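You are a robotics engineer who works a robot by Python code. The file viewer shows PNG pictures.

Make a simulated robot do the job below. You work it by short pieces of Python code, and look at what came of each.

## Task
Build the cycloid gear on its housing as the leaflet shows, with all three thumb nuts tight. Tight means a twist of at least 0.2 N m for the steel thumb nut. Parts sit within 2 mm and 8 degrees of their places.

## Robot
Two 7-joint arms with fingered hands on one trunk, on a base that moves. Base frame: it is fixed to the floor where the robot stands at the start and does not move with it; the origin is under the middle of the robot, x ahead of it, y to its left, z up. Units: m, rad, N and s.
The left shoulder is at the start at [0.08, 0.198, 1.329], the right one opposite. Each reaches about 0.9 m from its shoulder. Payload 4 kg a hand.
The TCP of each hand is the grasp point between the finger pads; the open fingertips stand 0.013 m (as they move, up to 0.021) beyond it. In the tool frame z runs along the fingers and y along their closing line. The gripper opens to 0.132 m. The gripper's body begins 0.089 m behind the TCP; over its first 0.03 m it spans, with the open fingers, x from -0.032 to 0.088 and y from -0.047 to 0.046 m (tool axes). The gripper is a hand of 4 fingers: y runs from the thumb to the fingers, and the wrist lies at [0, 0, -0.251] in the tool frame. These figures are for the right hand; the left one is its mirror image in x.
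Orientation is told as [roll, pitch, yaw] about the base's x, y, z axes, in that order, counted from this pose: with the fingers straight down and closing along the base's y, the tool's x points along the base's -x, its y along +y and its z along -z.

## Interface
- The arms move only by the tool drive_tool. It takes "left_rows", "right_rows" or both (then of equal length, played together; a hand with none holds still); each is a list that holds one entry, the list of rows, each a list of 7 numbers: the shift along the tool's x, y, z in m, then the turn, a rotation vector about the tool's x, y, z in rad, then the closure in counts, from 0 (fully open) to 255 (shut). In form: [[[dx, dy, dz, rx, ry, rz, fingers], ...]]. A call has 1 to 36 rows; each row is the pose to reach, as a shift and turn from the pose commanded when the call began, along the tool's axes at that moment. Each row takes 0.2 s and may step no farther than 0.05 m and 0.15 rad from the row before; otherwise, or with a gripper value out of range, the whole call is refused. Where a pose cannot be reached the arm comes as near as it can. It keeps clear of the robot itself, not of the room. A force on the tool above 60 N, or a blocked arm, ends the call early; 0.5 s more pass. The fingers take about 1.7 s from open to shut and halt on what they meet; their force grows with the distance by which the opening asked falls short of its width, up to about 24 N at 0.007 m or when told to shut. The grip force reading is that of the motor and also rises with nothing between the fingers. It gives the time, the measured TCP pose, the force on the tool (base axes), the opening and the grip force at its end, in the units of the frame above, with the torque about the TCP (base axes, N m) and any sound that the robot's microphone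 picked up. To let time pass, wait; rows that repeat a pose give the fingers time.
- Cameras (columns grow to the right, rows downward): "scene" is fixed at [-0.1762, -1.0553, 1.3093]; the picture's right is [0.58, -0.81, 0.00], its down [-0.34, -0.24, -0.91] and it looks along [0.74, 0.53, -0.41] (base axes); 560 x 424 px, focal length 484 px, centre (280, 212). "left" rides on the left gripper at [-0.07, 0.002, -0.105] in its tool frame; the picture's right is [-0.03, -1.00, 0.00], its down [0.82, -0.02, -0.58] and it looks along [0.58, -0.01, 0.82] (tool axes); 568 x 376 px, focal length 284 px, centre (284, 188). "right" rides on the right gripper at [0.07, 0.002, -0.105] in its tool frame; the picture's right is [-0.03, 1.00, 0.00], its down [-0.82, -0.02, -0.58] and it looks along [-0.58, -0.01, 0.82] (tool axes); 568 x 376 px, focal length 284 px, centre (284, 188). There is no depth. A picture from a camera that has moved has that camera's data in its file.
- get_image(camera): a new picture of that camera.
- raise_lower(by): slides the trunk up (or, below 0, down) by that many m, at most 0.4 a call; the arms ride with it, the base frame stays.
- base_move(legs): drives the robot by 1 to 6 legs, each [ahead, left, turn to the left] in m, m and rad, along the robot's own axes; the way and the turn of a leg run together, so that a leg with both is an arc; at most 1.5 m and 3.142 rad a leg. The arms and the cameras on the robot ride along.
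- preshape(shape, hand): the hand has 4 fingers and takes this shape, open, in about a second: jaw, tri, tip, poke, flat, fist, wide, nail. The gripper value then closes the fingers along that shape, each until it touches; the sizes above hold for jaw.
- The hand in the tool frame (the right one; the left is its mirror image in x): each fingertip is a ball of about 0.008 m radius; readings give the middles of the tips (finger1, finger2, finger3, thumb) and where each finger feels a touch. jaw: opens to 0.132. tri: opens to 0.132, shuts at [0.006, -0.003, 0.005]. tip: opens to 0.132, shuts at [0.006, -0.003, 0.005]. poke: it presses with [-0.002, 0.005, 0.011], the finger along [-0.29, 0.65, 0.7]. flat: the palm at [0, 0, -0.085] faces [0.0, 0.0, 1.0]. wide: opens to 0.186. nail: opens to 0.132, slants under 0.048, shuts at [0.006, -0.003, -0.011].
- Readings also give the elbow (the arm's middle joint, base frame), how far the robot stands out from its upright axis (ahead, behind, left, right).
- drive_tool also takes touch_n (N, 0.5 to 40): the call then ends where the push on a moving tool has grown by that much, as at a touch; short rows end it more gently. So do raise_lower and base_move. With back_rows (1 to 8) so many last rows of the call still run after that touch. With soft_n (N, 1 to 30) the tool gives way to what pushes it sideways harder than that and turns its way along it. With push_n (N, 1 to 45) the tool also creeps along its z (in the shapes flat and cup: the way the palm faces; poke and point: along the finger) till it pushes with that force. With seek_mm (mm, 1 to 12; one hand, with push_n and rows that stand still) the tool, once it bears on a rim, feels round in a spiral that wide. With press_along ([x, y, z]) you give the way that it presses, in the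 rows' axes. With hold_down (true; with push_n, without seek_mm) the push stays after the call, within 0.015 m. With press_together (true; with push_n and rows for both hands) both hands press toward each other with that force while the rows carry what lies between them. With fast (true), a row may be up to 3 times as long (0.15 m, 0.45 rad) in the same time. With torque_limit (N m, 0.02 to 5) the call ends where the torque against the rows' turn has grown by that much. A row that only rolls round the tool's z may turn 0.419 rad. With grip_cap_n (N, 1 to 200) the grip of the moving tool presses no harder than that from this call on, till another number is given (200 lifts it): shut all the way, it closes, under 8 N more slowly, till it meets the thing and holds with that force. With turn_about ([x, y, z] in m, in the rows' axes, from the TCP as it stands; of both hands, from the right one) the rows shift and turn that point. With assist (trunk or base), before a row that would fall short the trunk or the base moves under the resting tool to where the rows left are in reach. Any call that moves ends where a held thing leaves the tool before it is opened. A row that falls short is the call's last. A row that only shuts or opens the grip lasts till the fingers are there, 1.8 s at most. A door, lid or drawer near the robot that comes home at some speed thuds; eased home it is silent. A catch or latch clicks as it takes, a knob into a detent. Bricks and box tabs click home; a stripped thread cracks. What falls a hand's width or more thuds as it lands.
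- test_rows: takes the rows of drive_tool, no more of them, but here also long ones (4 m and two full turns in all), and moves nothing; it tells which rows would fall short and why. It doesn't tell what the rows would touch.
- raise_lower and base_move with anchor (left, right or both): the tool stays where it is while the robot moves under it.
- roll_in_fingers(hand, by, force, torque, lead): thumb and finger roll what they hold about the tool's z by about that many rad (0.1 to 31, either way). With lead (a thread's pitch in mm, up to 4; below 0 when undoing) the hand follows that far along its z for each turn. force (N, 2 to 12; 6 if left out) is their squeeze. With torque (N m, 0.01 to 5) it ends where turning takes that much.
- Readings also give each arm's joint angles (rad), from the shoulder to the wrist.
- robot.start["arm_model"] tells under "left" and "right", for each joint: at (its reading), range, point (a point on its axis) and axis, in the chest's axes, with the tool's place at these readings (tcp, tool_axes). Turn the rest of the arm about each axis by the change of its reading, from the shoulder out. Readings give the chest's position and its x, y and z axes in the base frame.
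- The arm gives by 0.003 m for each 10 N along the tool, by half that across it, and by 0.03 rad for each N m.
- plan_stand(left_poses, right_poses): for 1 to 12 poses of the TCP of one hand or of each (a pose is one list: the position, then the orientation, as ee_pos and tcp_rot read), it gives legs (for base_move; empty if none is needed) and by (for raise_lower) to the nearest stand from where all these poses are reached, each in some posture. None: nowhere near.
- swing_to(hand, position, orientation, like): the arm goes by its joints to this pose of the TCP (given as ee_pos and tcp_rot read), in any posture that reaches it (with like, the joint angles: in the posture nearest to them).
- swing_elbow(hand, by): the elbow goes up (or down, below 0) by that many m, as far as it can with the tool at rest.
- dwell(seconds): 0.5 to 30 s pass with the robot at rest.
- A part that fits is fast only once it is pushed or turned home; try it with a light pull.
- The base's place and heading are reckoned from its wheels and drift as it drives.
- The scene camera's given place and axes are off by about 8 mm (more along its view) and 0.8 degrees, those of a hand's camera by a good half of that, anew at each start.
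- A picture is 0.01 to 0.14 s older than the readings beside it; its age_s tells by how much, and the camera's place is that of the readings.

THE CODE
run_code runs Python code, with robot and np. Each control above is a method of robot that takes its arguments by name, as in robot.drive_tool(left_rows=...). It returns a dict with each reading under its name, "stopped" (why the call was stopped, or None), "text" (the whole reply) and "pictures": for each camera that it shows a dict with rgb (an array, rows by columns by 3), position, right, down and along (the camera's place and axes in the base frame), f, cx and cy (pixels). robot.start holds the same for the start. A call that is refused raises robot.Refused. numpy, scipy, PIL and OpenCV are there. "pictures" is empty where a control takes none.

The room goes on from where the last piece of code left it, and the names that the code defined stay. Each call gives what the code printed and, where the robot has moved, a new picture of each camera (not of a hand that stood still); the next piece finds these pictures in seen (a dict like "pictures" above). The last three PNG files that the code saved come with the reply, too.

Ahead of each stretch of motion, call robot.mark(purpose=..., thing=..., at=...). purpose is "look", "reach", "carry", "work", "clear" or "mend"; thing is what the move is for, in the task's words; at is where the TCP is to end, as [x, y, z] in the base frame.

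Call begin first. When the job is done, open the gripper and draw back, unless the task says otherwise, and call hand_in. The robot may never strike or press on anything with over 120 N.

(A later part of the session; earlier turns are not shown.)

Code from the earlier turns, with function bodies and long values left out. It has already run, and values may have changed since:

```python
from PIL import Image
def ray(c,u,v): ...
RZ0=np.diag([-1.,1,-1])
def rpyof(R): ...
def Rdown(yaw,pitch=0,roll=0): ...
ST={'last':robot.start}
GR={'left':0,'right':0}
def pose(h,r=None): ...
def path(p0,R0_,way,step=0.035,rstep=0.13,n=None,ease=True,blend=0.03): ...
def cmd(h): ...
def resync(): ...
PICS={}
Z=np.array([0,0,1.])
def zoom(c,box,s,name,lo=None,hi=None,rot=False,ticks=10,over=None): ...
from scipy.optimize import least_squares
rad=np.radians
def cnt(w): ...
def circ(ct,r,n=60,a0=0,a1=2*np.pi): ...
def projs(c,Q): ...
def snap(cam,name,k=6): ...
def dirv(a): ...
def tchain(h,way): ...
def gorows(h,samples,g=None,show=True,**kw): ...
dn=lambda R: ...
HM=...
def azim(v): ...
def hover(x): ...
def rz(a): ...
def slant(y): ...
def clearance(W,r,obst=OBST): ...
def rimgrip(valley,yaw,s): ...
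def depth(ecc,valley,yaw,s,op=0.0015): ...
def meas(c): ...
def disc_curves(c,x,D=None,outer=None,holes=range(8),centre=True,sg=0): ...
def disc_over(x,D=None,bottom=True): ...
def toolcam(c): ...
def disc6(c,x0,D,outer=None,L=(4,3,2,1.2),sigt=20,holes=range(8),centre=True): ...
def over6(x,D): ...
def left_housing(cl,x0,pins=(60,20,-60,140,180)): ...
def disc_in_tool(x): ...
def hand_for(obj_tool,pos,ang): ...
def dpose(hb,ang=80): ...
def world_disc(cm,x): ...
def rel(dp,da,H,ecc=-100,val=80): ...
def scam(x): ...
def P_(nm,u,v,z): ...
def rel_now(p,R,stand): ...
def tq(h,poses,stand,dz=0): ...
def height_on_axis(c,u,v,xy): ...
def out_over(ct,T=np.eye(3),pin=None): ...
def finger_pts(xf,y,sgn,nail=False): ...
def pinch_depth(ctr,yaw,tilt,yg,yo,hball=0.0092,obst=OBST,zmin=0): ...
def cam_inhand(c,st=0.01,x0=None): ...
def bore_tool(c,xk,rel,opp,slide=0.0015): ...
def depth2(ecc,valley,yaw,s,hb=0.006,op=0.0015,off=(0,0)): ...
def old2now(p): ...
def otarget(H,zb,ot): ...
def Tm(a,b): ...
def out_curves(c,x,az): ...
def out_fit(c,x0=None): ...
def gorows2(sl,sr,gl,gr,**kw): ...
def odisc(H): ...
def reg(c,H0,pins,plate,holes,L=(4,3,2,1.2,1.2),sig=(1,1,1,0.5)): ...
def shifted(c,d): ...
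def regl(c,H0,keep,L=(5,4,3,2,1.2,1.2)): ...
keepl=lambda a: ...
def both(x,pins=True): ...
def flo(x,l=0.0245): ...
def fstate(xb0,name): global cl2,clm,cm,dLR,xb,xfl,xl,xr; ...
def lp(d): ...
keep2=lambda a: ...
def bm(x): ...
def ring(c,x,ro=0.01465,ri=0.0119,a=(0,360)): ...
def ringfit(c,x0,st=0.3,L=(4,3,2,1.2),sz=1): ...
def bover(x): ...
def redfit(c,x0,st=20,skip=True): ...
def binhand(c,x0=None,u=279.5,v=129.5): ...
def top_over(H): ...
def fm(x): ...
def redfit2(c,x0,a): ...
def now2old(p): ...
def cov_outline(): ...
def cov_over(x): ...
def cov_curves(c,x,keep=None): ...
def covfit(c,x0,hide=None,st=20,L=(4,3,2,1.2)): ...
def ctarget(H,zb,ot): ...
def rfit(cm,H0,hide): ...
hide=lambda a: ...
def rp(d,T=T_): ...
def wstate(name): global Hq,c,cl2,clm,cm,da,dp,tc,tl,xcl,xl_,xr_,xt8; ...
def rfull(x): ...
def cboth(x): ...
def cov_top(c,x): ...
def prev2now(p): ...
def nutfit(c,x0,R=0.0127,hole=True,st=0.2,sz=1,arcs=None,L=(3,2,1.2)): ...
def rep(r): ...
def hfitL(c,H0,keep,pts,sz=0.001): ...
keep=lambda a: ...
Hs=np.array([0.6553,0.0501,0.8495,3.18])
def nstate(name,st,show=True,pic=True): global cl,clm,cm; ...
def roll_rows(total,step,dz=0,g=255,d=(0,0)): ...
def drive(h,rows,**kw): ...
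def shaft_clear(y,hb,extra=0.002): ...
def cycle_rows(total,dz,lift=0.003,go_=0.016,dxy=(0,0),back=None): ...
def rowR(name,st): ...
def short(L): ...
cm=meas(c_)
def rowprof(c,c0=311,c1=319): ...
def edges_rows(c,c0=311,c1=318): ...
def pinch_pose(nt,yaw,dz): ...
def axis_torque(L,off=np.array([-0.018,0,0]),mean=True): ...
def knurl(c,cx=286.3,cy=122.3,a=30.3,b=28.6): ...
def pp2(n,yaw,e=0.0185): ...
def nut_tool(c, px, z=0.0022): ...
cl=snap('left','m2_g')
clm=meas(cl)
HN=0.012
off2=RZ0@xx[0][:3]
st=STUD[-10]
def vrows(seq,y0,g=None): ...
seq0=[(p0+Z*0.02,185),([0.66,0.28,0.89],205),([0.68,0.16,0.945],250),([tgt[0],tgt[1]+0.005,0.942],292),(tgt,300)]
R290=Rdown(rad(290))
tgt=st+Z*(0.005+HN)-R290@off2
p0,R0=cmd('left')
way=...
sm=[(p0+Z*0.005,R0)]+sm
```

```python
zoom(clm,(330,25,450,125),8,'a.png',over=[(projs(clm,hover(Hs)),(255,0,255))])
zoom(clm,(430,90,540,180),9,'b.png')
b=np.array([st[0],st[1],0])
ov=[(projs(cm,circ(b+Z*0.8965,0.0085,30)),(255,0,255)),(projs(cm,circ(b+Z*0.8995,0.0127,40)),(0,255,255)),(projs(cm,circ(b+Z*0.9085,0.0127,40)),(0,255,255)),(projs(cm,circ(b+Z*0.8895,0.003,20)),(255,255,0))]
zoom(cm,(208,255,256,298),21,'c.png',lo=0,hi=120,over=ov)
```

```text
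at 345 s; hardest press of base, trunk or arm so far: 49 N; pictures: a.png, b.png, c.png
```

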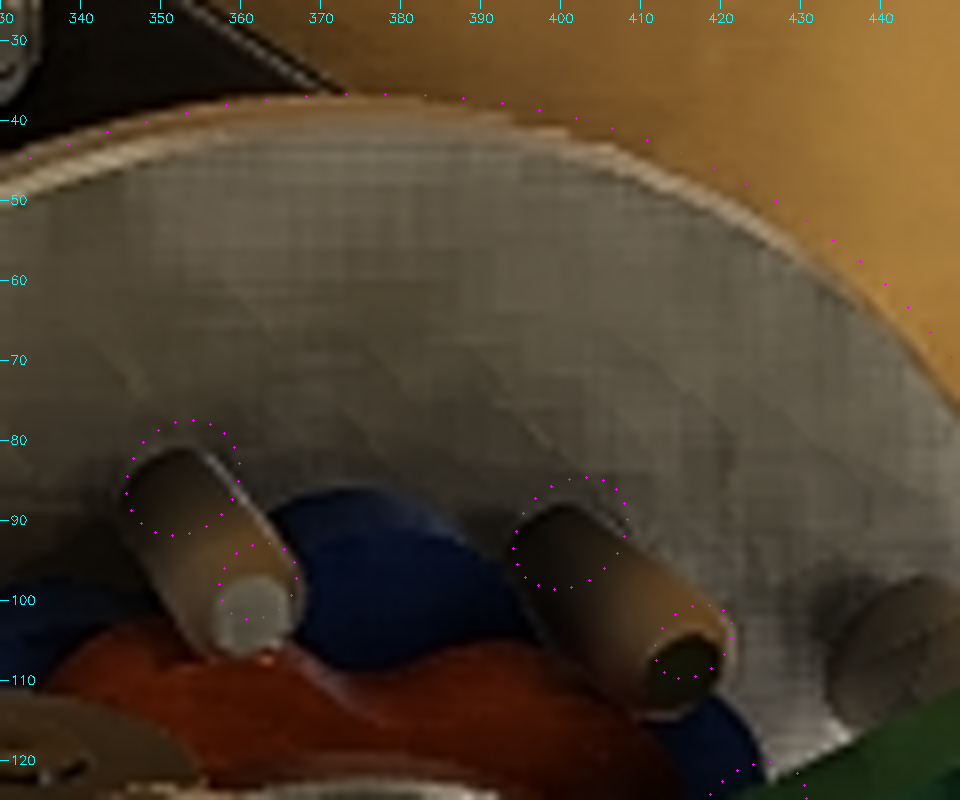

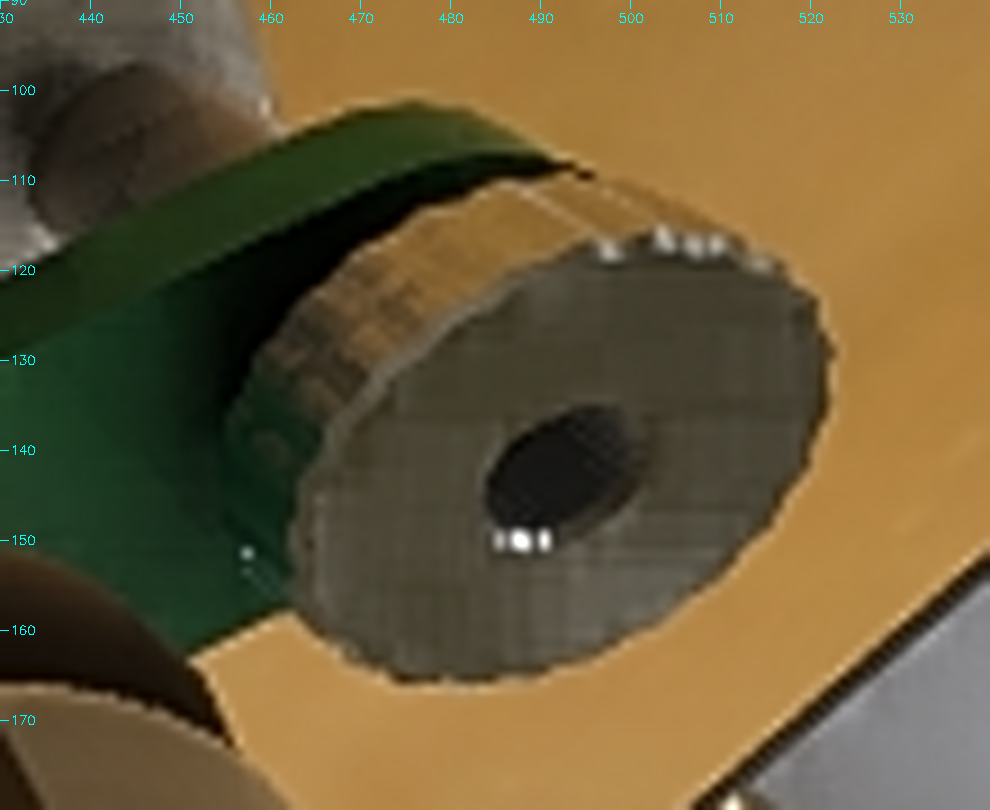

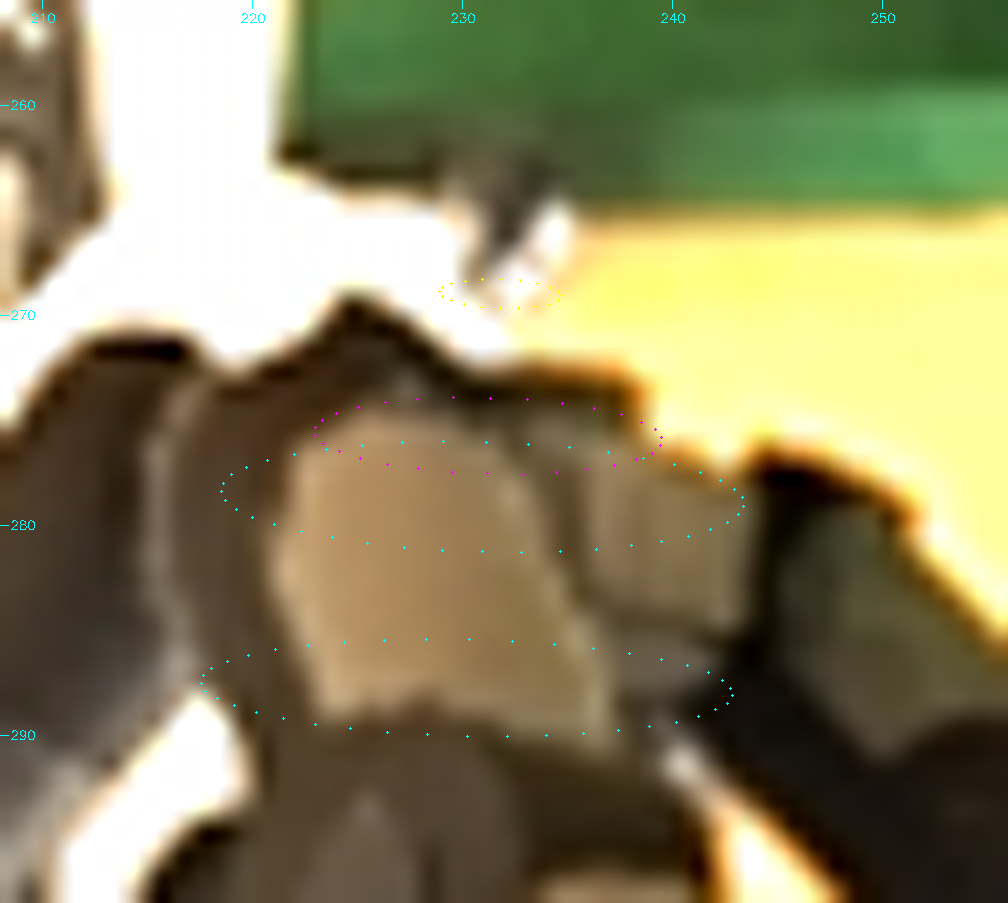

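```python
def pinmatch(c,H,uvs):
    out=[]
    for u,v in uvs:
        a=min(range(20,380,40),key=lambda a:np.linalg.norm(projs(c,(np.array(H[:3])+HM['Rpin']*dirv(H[3]+a)+Z*HM['hpin'])[None])[0]-[u,v]));out.append(('pin',a,u,v))
    return out
obs=pinmatch(clm,Hs,[(361.4,101.9),(415.4,108.8)]);print(obs)
for sz in (0.0003,0.001,0.003):
    Hf,res,nn=hfitL(clm,np.array(Hs),lambda q:(q[:,1]<92)&(q[:,0]>275)&(q[:,0]<456),obs,sz=sz)
    s_=Hf[:3]+HM['Rpost']*dirv(Hf[3]-10)+Z*HM['hstud']
    p,R=pose('left')
    xn=nutfit(toolcam(cl),[0,0.0017,-0.0021,0,0],arcs=[(60,120),(150,210)],st=0.5,sz=0.0003,L=(3,2,1.2))
    nb=p+R@RZ0@xn[0][:3]-Z*HN
    print(sz,np.round(Hf,4),res,nn,'stud',np.round(s_,4),'nut in hand',np.round(xn[0][:3]*1000,2),'stud-nut',np.round((s_-nb)*1000,2))
    print('   nut1 top proj',projs(clm,(Hf[:3]+HM['Rpost']*dirv(Hf[3]-130)+Z*0.046)[None]))
print(HM)
```

```text
[('pin', 300, 361.4, 101.9), ('pin', 260, 415.4, 108.8)]
0.0003 [0.6564 0.0514 0.8495 2.9832] [-2.18 -2.69 -1.9  -1.92] 55 stud [0.7122 0.0445 0.8912] nut in hand [-0.09  1.57 -2.09] stud-nut [ 1.48 -0.78 -5.36]
   nut1 top proj [[488.1317 139.9151]]
0.001 [0.6566 0.0514 0.85   2.983 ] [-2.2  -2.45 -1.75 -1.66] 55 stud [0.7124 0.0445 0.8917] nut in hand [-0.09  1.57 -2.09] stud-nut [ 1.62 -0.77 -4.85]
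   nut1 top proj [[488.5527 140.3161]]
0.003 [0.6573 0.0514 0.8527 3.0248] [-2.39 -1.17 -1.07 -0.33] 55 stud [0.7131 0.0446 0.8944] nut in hand [-0.09  1.57 -2.09] stud-nut [ 2.35 -0.7  -2.24]
   nut1 top proj [[490.66   142.3394]]
{'Rpin': 0.0422, 'rpin': 0.004, 'hpin': 0.0228, 'Rpost': 0.0562, 'rpost': 0.0065, 'hpost': 0.0263, 'hstud': 0.0417, 'Rplate': 0.0656, 'hsh': 0.02, 'hpil': 0.0265}
at 345 s; hardest press of base, trunk or arm so far: 49 N; pictures: none, as the robot has not moved
```

```python
def hfitP(c,H0,pts,sig=(1,1,0.0005,0.3)):
    def P(x,k,a): return np.array(x[:3])+{'pin':HM['Rpin']*dirv(x[3]+a)+Z*HM['hpin'],'stud':HM['Rpost']*dirv(x[3]+a)+Z*HM['hstud'],'nut':HM['Rpost']*dirv(x[3]+a)+Z*0.046,'top':Z*0.0558}[k]
    f=lambda y:np.concatenate([(projs(c,P(y,k,a)[None])[0]-[u,v])/0.7 for k,a,u,v in pts]+[(y-H0)/np.array(sig)])
    s=least_squares(f,np.array(H0,float),x_scale=[0.001,0.001,0.001,0.3]);return s.x,np.round(s.fun[:-4]*0.7,2)
zoom(clm,(350,175,410,235),15,'a.png',over=[(projs(clm,circ(np.array(Hs[:3])+Z*0.0558,0.004,20)),(255,0,255))])
for pts in (obs,obs+[('nut',-130,492.7,142.2)]):
  for sz in (0.0003,0.002):
    Hf,res=hfitP(clm,np.array(Hs),pts,(1,1,sz,0.3));s_=Hf[:3]+HM['Rpost']*dirv(Hf[3]-10)+Z*HM['hstud']
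    print(np.round(Hf,4),res,'stud-nut',np.round((s_-nb)*1000,2),projs(clm,(Hf[:3]+Z*0.0558)[None]))
```

```text
[0.6546 0.052  0.8495 3.2192] [-0.02 -0.23  0.02  0.24] stud-nut [-0.31  0.08 -5.4 ] [[381.5242 205.8322]]
[0.6546 0.052  0.8494 3.2199] [-0.   -0.22  0.    0.23] stud-nut [-0.36  0.1  -5.5 ] [[381.53   205.7541]]
[0.6542 0.0518 0.8497 3.363 ] [ 0.72 -0.13  0.89  0.21 -1.47 -0.41] stud-nut [-0.67  0.02 -5.17] [[382.5317 206.0452]]
[0.6554 0.0515 0.8516 3.3173] [-0.13 -0.31  0.75  0.17 -0.56  0.07] stud-nut [ 0.51 -0.32 -3.34] [[381.875  207.2987]]
at 345 s; hardest press of base, trunk or arm so far: 49 N; pictures: a.png
```

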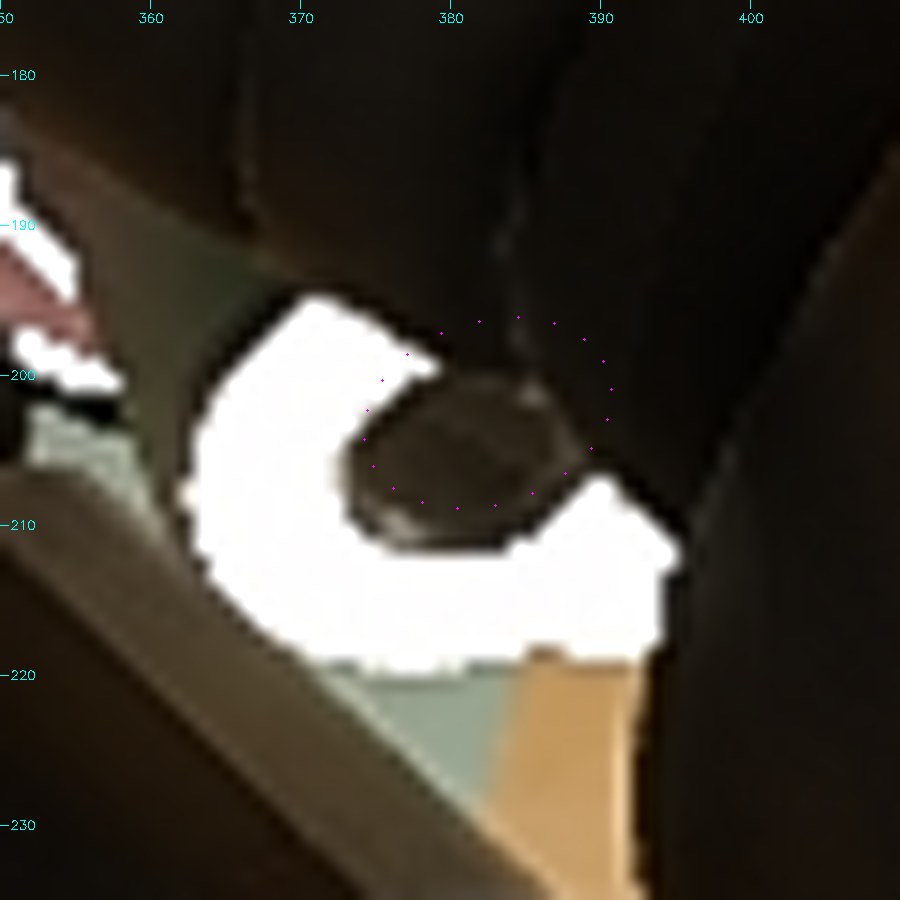

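```python
robot.mark(purpose='carry',thing='thumb nut 2',at=[0.709,0.0447,0.9045])
p0,R0=cmd('left')
sm=[(p0+np.array([-0.0003,0.0001,-d]),R0) for d in (0.002,0.0035,0.0045,0.0055,0.0062,0.007,0.0077)]
r=gorows('left',sm,255,show=False,touch_n=2.2)
nstate('m2_b',st)
```

```text
t 346.8 stopped in row 7 (left hand): the force on the tool changed by as much [0.7102, 0.0438, 0.9031] [ -0.3  -0.1 -70.1] F [-1.0, -2.9, -0.7] None T [0.02, 0.02, 0.0] w 0.0 6.0
   ['left_joint angles: [-0.161, 0.003, 0.508, 1.517, 1.948, 2.756, 2.58]', "left joints allow a turn about the tool's z of: [6.109, -0.524]", "stopped in row 7 (left hand): the force on the tool changed by as much as was asked; the commanded pose now lies on the row's line, as far along as the tool got"]
   nut in hand [ 0.71  1.13 -1.45] [-1.9 -1. ] (0.1725021887606289, 34)
   stud - nut bottom [-0.59 -0.42  1.76]
at 347 s; hardest press of base, trunk or arm so far: 49 N; pictures: scene, left, a.png, b.png
```

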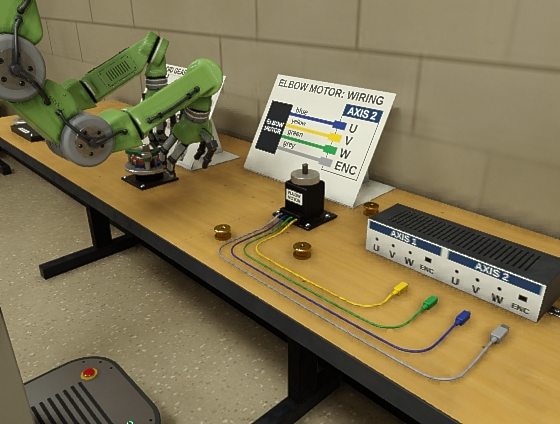

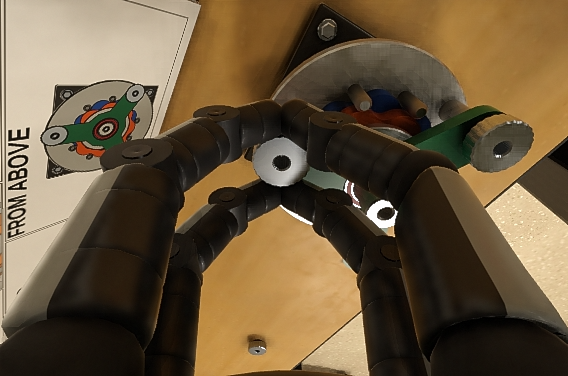

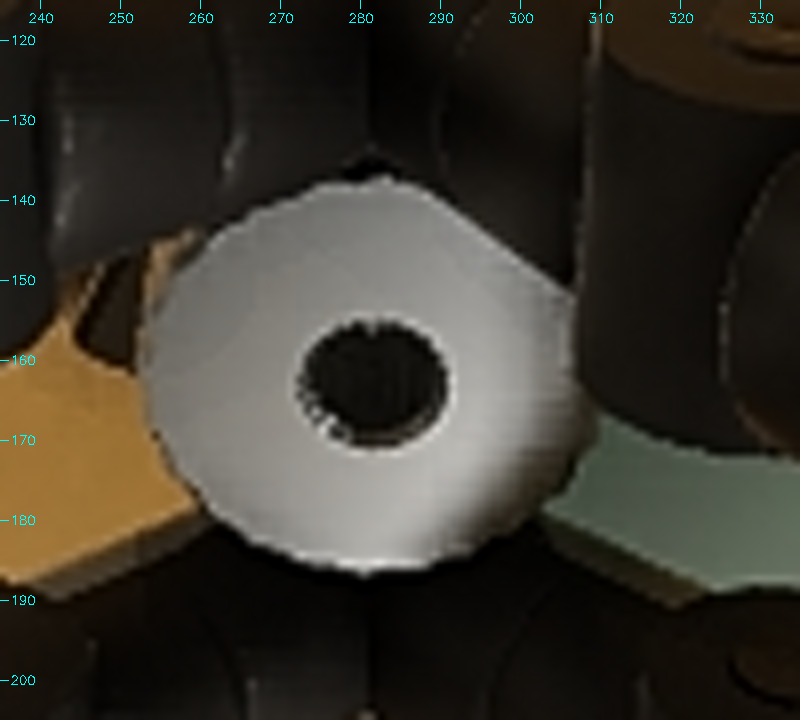

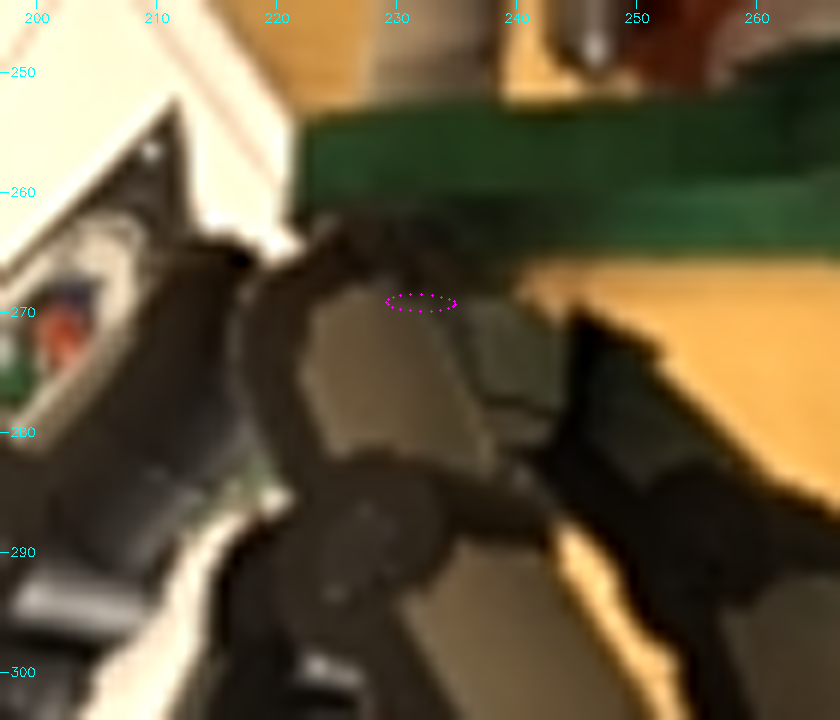

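```python
resync();p0,R0=cmd('left')
robot.mark(purpose='work',thing='thumb nut 2 (screw on)',at=[0.7105,0.0435,0.902])
d=R0.T@np.array([-0.0002,-0.0007,0])
rows=roll_rows(rad(305),0.36,0.0011,255,(float(d[0]),float(d[1])))
try:
    r=drive('left',rows,torque_limit=0.18,turn_about=[0,0.0011,0])
except robot.Refused as e:
    print('refused',e);r=None
if r: resync();nstate('m2_c',st)
```

```text
t 350.5 None [0.7102, 0.0437, 0.9032] [ -0.2   0.1 -15.1] F [0.6, 1.1, -1.1] None T [0.0, 0.0, 0.05] w 0.0 6.4
   ['left_joint angles: [-0.164, -0.37, 1.337, 0.808, 2.353, 2.222, -2.334]', "left joints allow a turn about the tool's z of: [0.698, -5.76]"]
   nut in hand [ 0.63  0.75 -1.37] [ 0.1 -1. ] (0.21012692112246736, 34)
   stud - nut bottom [-0.1  -1.16  1.58]
at 350 s; hardest press of base, trunk or arm so far: 49 N; pictures: scene, left, a.png, b.png
```

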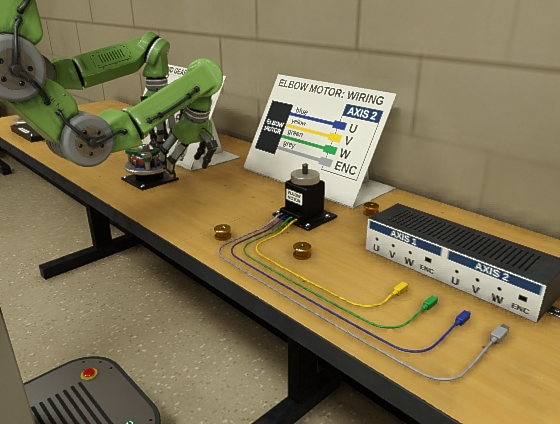

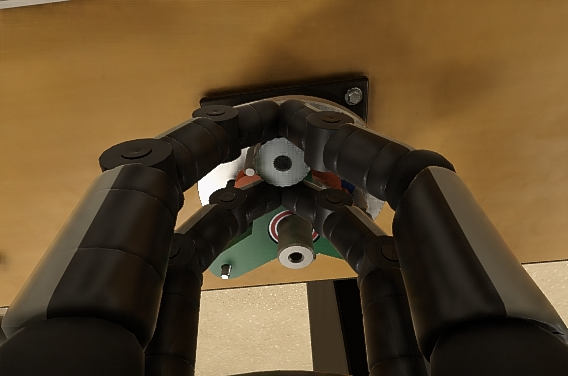

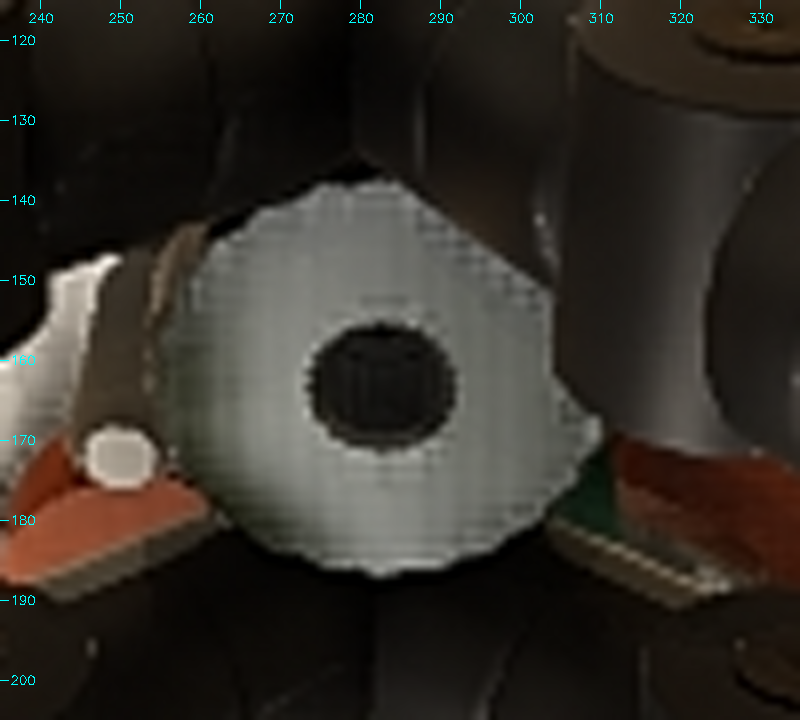

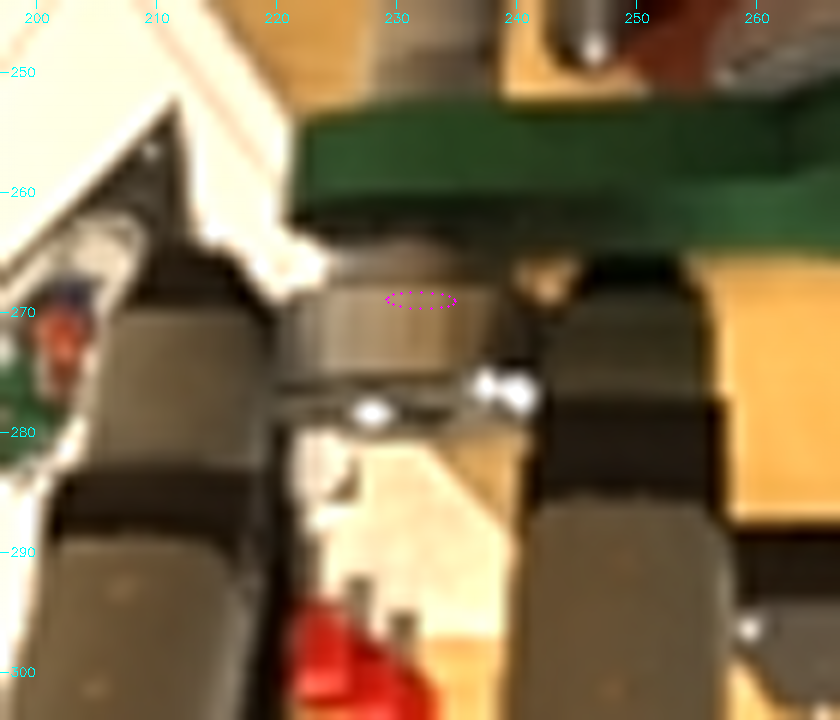

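```python
def nutpic(name,st,w=26):
    c=meas(snap('right',name));q=projs(c,st[None])[0].astype(int)
    return zoom(c,(q[0]-w,q[1]-20,q[0]+w,q[1]+22),10,None,lo=0,hi=170,ticks=5)
ims=[zoom(cm,(232-26,269-20,232+26,269+22),10,None,lo=0,hi=170,ticks=5)]
for k in range(2):
    r=drive('left',cycle_rows(rad(320),0.0,dxy=(0,0.0007) if k==0 else (0,0)),torque_limit=0.18,grip_cap_n=8);short(ST['last'])
    print(ST['last']['left_fingertips'])
    ims.append(nutpic('m2_r%d'%k,st))
    if r['stopped']: resync();break
Image.fromarray(np.hstack(ims)).save('c.png')
cl=snap('left','m2_d');xn=nutfit(toolcam(cl),[0,0,-0.002,0,0],arcs=[(60,120),(150,210)],st=0.5,sz=0.003,L=(5,3,2,1.2));print(np.round(xn[0][:3]*1000,2))
```

```text
359.2 None [0.7108, 0.0436, 0.902] [  0.1   0.1 -15.4] [3.2, 1.4, -0.1] [0.01, -0.01, 0.03] 8.2 ['left_touch: [[-0.0126, 0.0028, 0.0038], [0.0125, 0.003, 0.0051], [0.0115, -0.0036, 0.0056], [-0.0134, -0.003, 0.0033]]']
[[-0.0187, 0.0034, 0.0037], [0.0188, 0.0044, 0.0056], [0.0175, -0.0038, 0.0051], [-0.0189, -0.0028, 0.0039]]
367.7 None [0.7109, 0.0432, 0.9018] [ -0.1   0.3 -15.1] [1.1, -0.7, 0.4] [0.01, 0.0, 0.02] 5.5 []
[[-0.0174, 0.0081, 0.0047], [0.0184, 0.0048, 0.0042], [0.0182, -0.0059, 0.0054], [-0.0185, -0.0039, 0.0052]]
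[-0.4   0.09 -3.51]
at 368 s; hardest press of base, trunk or arm so far: 49 N; pictures: scene, c.png
```

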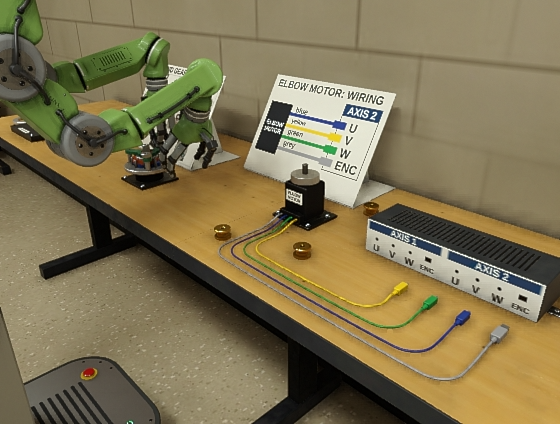

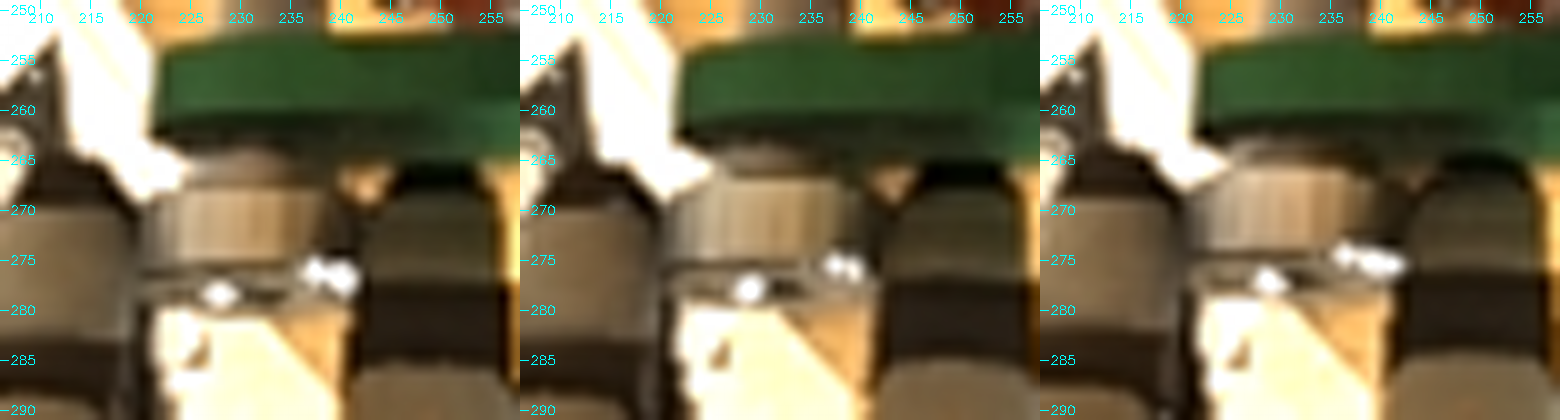

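```python
ims=ims[-1:]
for k in range(2):
    r=drive('left',cycle_rows(rad(320),0.0),torque_limit=0.15);short(ST['last'])
    print(ST['last']['left_fingertips'])
    ims.append(nutpic('m2_r%d'%(k+2),st))
    if r['stopped']: resync();break
Image.fromarray(np.hstack(ims)).save('c.png')
cl=snap('left','m2_e');xn=nutfit(toolcam(cl),[0,0,-0.003,0,0],arcs=[(60,120),(150,210)],st=0.5,sz=0.003,L=(5,3,2,1.2));print(np.round(xn[0][:3]*1000,2))
```

```text
376.2 None [0.711, 0.0435, 0.9015] [  0.    0.3 -15.1] [2.7, 0.0, -0.7] [0.0, 0.0, 0.02] 5.7 []
[[-0.0184, 0.0052, 0.0053], [0.0175, 0.0034, 0.0045], [0.0181, -0.0054, 0.0048], [-0.0187, -0.0026, 0.0046]]
384.9 None [0.7099, 0.0429, 0.9007] [ -0.2   0.3 -15. ] [2.8, 0.6, 0.1] [0.05, 0.02, 0.04] 6.8 []
[[-0.0181, 0.0064, 0.0059], [0.0174, 0.0056, 0.0045], [0.0181, -0.0054, 0.0048], [-0.019, -0.0054, 0.0051]]
[-0.69  0.3  -4.98]
at 385 s; hardest press of base, trunk or arm so far: 49 N; pictures: scene, c.png
```

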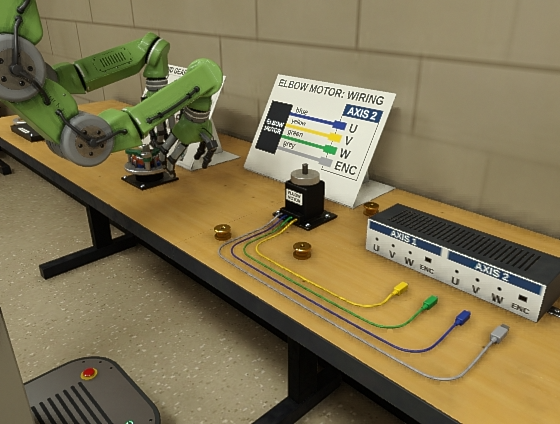

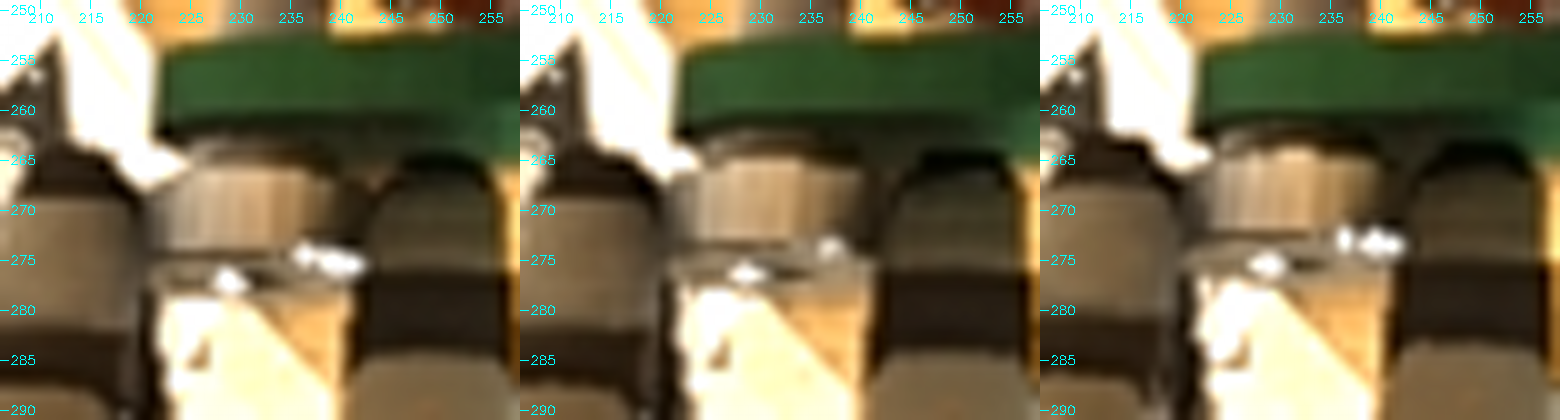

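```python
cr=meas(snap('right','m2_rr',k=16))
def zat(c,u,v,pt):
    # height at which the pixel's ray passes the point's distance
    d=ray(c,u,v);d=d[1] if isinstance(d,tuple) else d
    o=c['position'];t=np.linalg.norm((pt-o)[:2])/np.linalg.norm(d[:2]);return (o+t*d)[2]
def prof(c,u0,u1,v0,v1): return np.arange(v0,v1)+0.5,c['rgb'][v0:v1,u0:u1].astype(float).mean(1)
for u0,u1,v0,v1 in ((312,318,231,268),(229,234,249,282)):
    v,pr=prof(cr,u0,u1,v0,v1);print(u0);print([(a,tuple(int(t) for t in b)) for a,b in zip(v,pr)])
for k in ('n1_pre','n1_pinch','n1_t1','n1_t2','n1_p2'):
    c=PICS[k];xn=nutfit(toolcam(c),[0.018,0,-0.004,0,0],arcs=[(130,230)],st=0.3,sz=0.002,L=(7,4,2,1.2));print(k,np.round(xn[0][:3]*1000,2),xn[1:])
```

```text
312
[(np.float64(231.5), (100, 77, 51)), (np.float64(232.5), (99, 77, 52)), (np.float64(233.5), (98, 78, 53)), (np.float64(234.5), (86, 79, 51)), (np.float64(235.5), (52, 62, 30)), (np.float64(236.5), (36, 61, 26)), (np.float64(237.5), (33, 65, 29)), (np.float64(238.5), (33, 66, 29)), (np.float64(239.5), (33, 66, 30)), (np.float64(240.5), (33, 64, 29)), (np.float64(241.5), (33, 63, 30)), (np.float64(242.5), (35, 62, 32)), (np.float64(243.5), (31, 52, 27)), (np.float64(244.5), (19, 30, 12)), (np.float64(245.5), (38, 39, 25)), (np.float64(246.5), (41, 35, 21)), (np.float64(247.5), (51, 39, 20)), (np.float64(248.5), (105, 86, 59)), (np.float64(249.5), (155, 129, 94)), (np.float64(250.5), (157, 127, 89)), (np.float64(251.5), (155, 124, 86)), (np.float64(252.5), (155, 125, 88)), (np.float64(253.5), (156, 127, 89)), (np.float64(254.5), (156, 127, 89)), (np.float64(255.5), (156, 127, 91)), (np.float64(256.5), (157, 130, 98)), (np.float64(257.5), (136, 116, 90)), (np.float64(258.5), (101, 86, 65)), (np.float64(259.5), (87, 75, 57)), (np.float64(260.5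), (78, 70, 55)), (np.float64(261.5), (58, 52, 40)), (np.float64(262.5), (83, 78, 66)), (np.float64(263.5), (88, 81, 65)), (np.float64(264.5), (83, 80, 58)), (np.float64(265.5), (70, 78, 49)), (np.float64(266.5), (57, 76, 41)), (np.float64(267.5), (51, 77, 40))]
229
[(np.float64(249.5), (96, 76, 53)), (np.float64(250.5), (94, 76, 54)), (np.float64(251.5), (88, 78, 55)), (np.float64(252.5), (60, 61, 35)), (np.float64(253.5), (39, 53, 25)), (np.float64(254.5), (35, 55, 26)), (np.float64(255.5), (34, 55, 26)), (np.float64(256.5), (34, 55, 26)), (np.float64(257.5), (33, 54, 25)), (np.float64(258.5), (35, 54, 27)), (np.float64(259.5), (37, 52, 28)), (np.float64(260.5), (22, 28, 10)), (np.float64(261.5), (33, 30, 16)), (np.float64(262.5), (34, 25, 9)), (np.float64(263.5), (67, 52, 30)), (np.float64(264.5), (135, 114, 85)), (np.float64(265.5), (144, 119, 85)), (np.float64(266.5), (141, 114, 79)), (np.float64(267.5), (138, 111, 76)), (np.float64(268.5), (135, 107, 73)), (np.float64(269.5), (132, 105, 71)), (np.float64(270.5), (132, 104, 72)), (np.float64(271.5), (127, 103, 75)), (np.float64(272.5), (82, 63, 41)), (np.float64(273.5), (97, 83, 65)), (np.float64(274.5), (99, 88, 73)), (np.float64(275.5), (106, 96, 82)), (np.float64(276.5), (109, 96, 78)), (np.float64(277.5), (114, 96, 70)), (np.float64(278.5), (135, 109, 75)), (np.float64(279.5), (160, 130, 90)), (np.float64(280.5), (180, 150, 107)), (np.float64(281.5), (197, 167, 124))]
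n1_pre [16.3  -0.49 -6.43] (0.18075812768619806, 30)
n1_pinch [16.23 -0.38 -6.7 ] (0.22076911795321597, 29)
n1_t1 [16.68 -0.36 -5.46] (0.4578013103860461, 30)
n1_t2 [14.93 -1.02 -3.85] (0.388619522677911, 30)
n1_p2 [19.29 -2.69 -5.54] (0.3407104798951952, 30)
at 385 s; hardest press of base, trunk or arm so far: 49 N; pictures: none, as the robot has not moved
```

```python
def to_pinch(nxy,ztcp,yaw0,yaw1,e=0.0185,lift=0.003):
    p0,R0=cmd('left');g1=cnt(0.016);g2=cnt(0.034)
    pt,_=pp2([nxy[0],nxy[1],ztcp],yaw1,e);d=R0.T@(pt-p0);tot=rad(yaw1-yaw0);a=tot-0.36
    rows=[[0,0,0,0,0,0,g1],[0,0,-lift,0,0,-0.145,g1]]
    n=int(np.ceil((a-0.145)/0.415));rows+=[[0,0,-lift,0,0,-0.145-(a-0.145)*(k+1)/n,g1] for k in range(n)]
    up=np.array([0,0,-lift])
    for f,fa in ((0.0,0.14),(0.15,0.26),(0.55,0.33),(0.9,0.36),(1,0.36)):
        q=up+(d-up)*f;rows.append([q[0],q[1],q[2],0,0,-a-fa,g2])
    return [[float(v) for v in q] for q in rows]
print(cmd('left')[0])
N2=np.array([0.7111,0.0434]);y0=np.degrees(rpyof(cmd('left')[1])[2]);print(y0)
rows=to_pinch(N2,0.8989,y0,222)
robot.mark(purpose='work',thing='thumb nut 2 (tighten)',at=[float(v) for v in pp2([N2[0],N2[1],0.8989],222)[0]])
r=drive('left',rows);short(ST['last']);print(cmd('left')[0])
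cl=snap('left','m2_p');clm=meas(cl);zoom(cl,(230,75,345,170),9,'a.png');zoom(PICS['n1_pre'],(230,75,345,170),9,'b.png')
Image.fromarray(nutpic('m2_pr',st,40)).save('c.png')
```

```text
[0.7104 0.0444 0.9012]
-15.068790011940651
389.1 None [0.7239, 0.055, 0.8982] [  -0.3   -0.3 -138. ] [-0.1, 0.3, -0.2] [0.01, -0.02, 0.04] 0.1 []
[0.7248 0.0558 0.8989]
at 389 s; hardest press of base, trunk or arm so far: 49 N; pictures: scene, left, a.png, b.png, c.png
```

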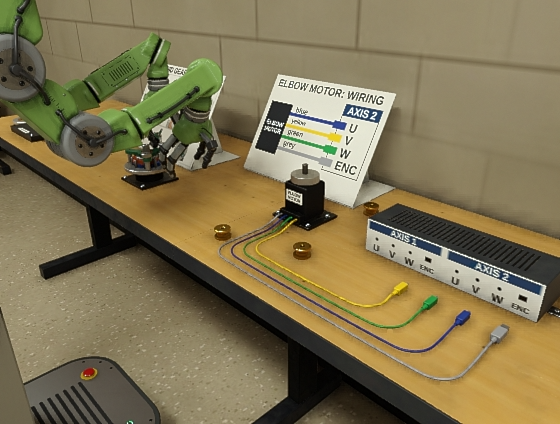

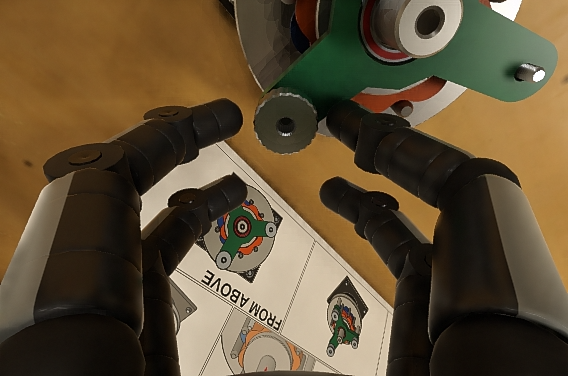

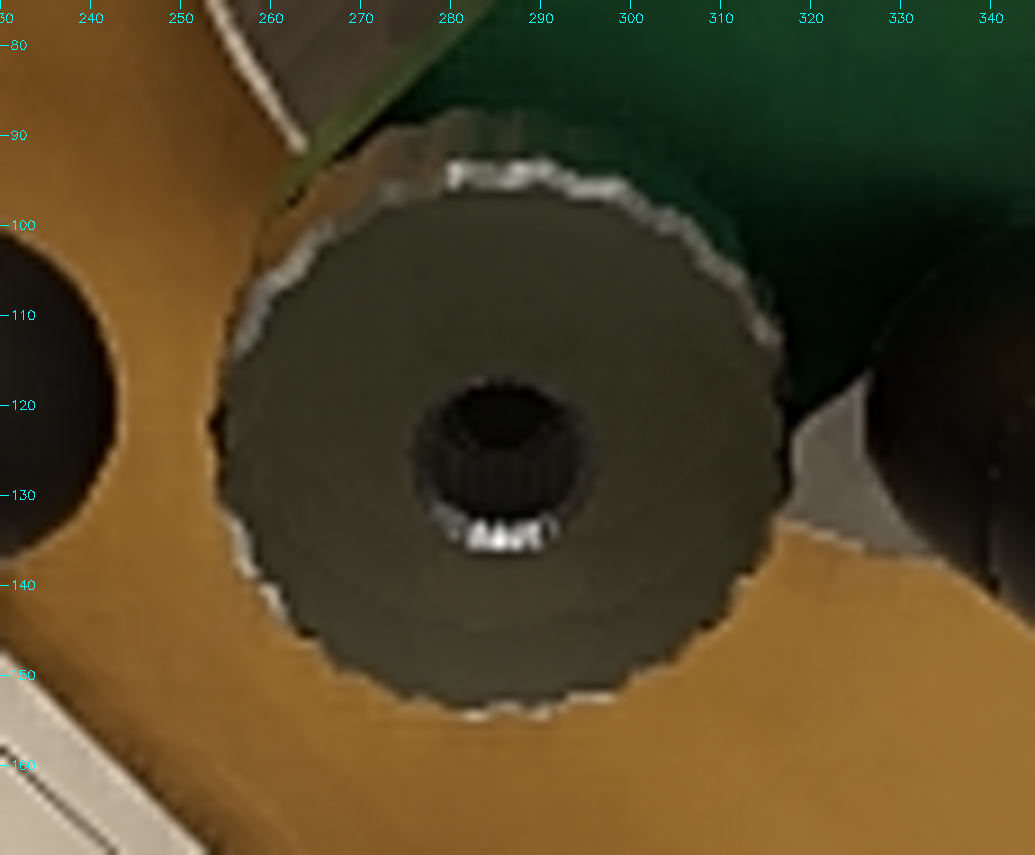

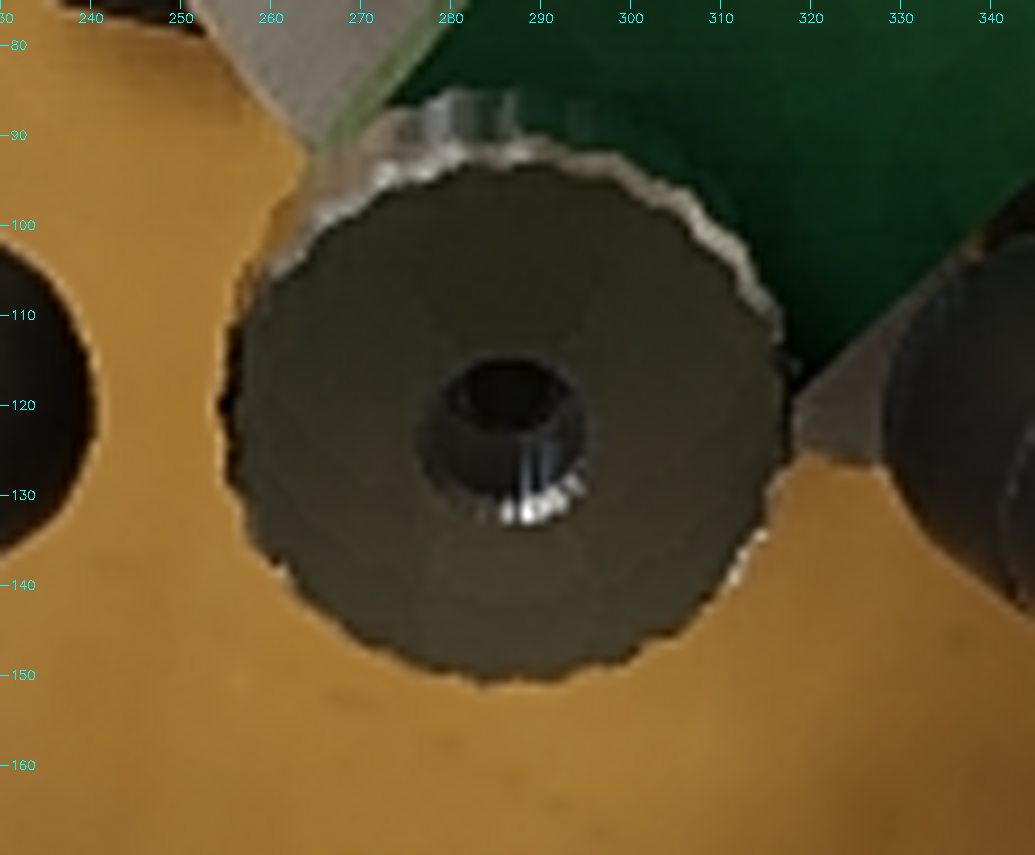

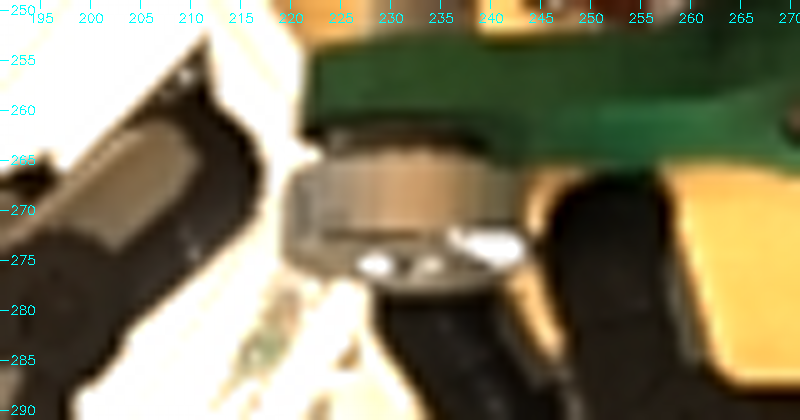

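```python
gc=cnt(0.004)
def tighten_rows(dx,dy,total,step=0.08):
    rows=[[dx,dy,0,0,0,0,GR['left']],[dx,dy,0,0,0,0,gc],[dx,dy,0,0,0,0,gc],[dx,dy,0,0,0,0,gc]]
    n=int(round(total/step));rows+=[[dx,dy,0,0,0,step*(k+0.5),gc] for k in range(n)]
    return rows
r=drive('left',tighten_rows(0.0005,0.0002,rad(100)),turn_about=[-0.0185,0,0],torque_limit=0.24,grip_cap_n=200)
print(r['stopped']);print(r['text'][:520]);resync()
print('axis torque',axis_torque(ST['last']))
cl=snap('left','m2_t1');zoom(cl,(230,75,345,170),9,'a.png')
```

```text
stopped in row 22 (left hand): the torque grew by the amount asked; the commanded pose is now the measured one
time: 397.1
left_ee_pos: [0.7245, 0.0311, 0.8993]
left_tcp_rot: [0.003, -0.005, 2.529]
left_force: [0.2, 0.2, -0.4]
left_ft_torque: [0.0, -0.05, 0.11]
left_width: 0.0191
left_grip_force: 24.1
left_shape: jaw
left_fingertips: [[-0.0176, 0.0163, 0.0035], [0.0183, 0.0046, 0.0014], [0.0183, -0.0055, 0.0016], [-0.0195, -0.0182, 0.0041]]
left_touch: [[-0.0188, 0.0106, 0.004], -, -, [-0.0179, -0.0143, 0.0036]]
left_joint angles: [-0.178, -0.003, 0.621, 1.346, 2.093, 2.585, 0.215]
left_elbow: [0.4414, 0.1197, 1.0665]
right
axis torque 0.11501527951727268
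at 397 s; hardest press of base, trunk or arm so far: 49 N; pictures: scene, left, a.png
```

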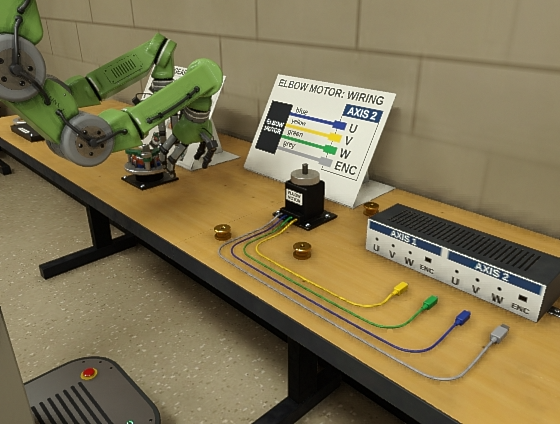

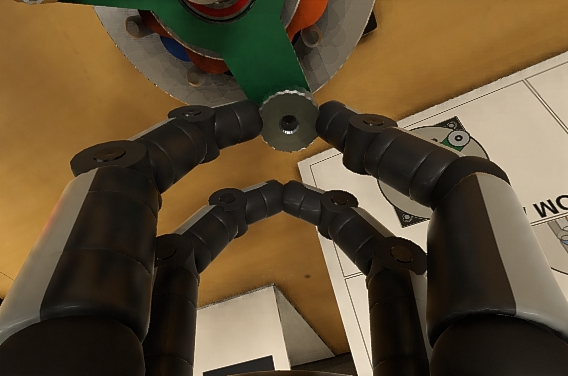

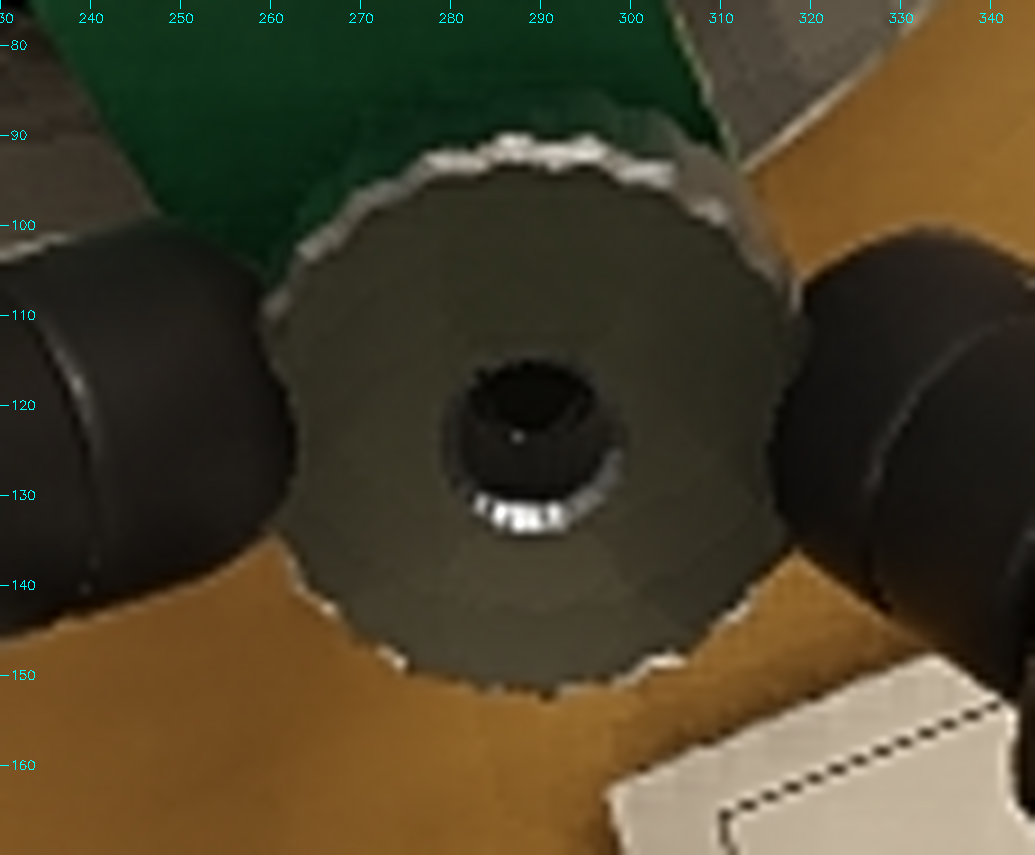

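```python
rows=[[0,0,0,0,0,a,gc] for a in (0.05,0.12,0.19,0.26,0.33)]
r=drive('left',rows,turn_about=[-0.0186,-0.0011,0],torque_limit=0.3)
print(r['stopped']);print(r['text'][:520]);resync()
print('axis torque',axis_torque(ST['last'],off=np.array([-0.0186,-0.0011,0])))
cl=snap('left','m2_t2');zoom(cl,(230,75,345,170),9,'a.png')
```

```text
None
time: 399.0
left_ee_pos: [0.7215, 0.0272, 0.8988]
left_tcp_rot: [0.005, -0.001, 2.205]
left_force: [-1.4, 0.4, -0.2]
left_ft_torque: [-0.03, -0.06, 0.21]
left_width: 0.0191
left_grip_force: 24.0
left_shape: jaw
left_fingertips: [[-0.0176, 0.0163, 0.0035], [0.0183, 0.0046, 0.0014], [0.0183, -0.0055, 0.0016], [-0.0195, -0.0182, 0.0041]]
left_touch: [[-0.019, 0.0111, 0.0039], -, -, [-0.0181, -0.014, 0.0041]]
left_joint angles: [-0.192, -0.038, 0.679, 1.312, 2.114, 2.559, -0.077]
left_elbow: [0.4396, 0.1217, 1.0687]
ri
axis torque 0.19216518301799143
at 399 s; hardest press of base, trunk or arm so far: 49 N; pictures: scene, left, a.png
```

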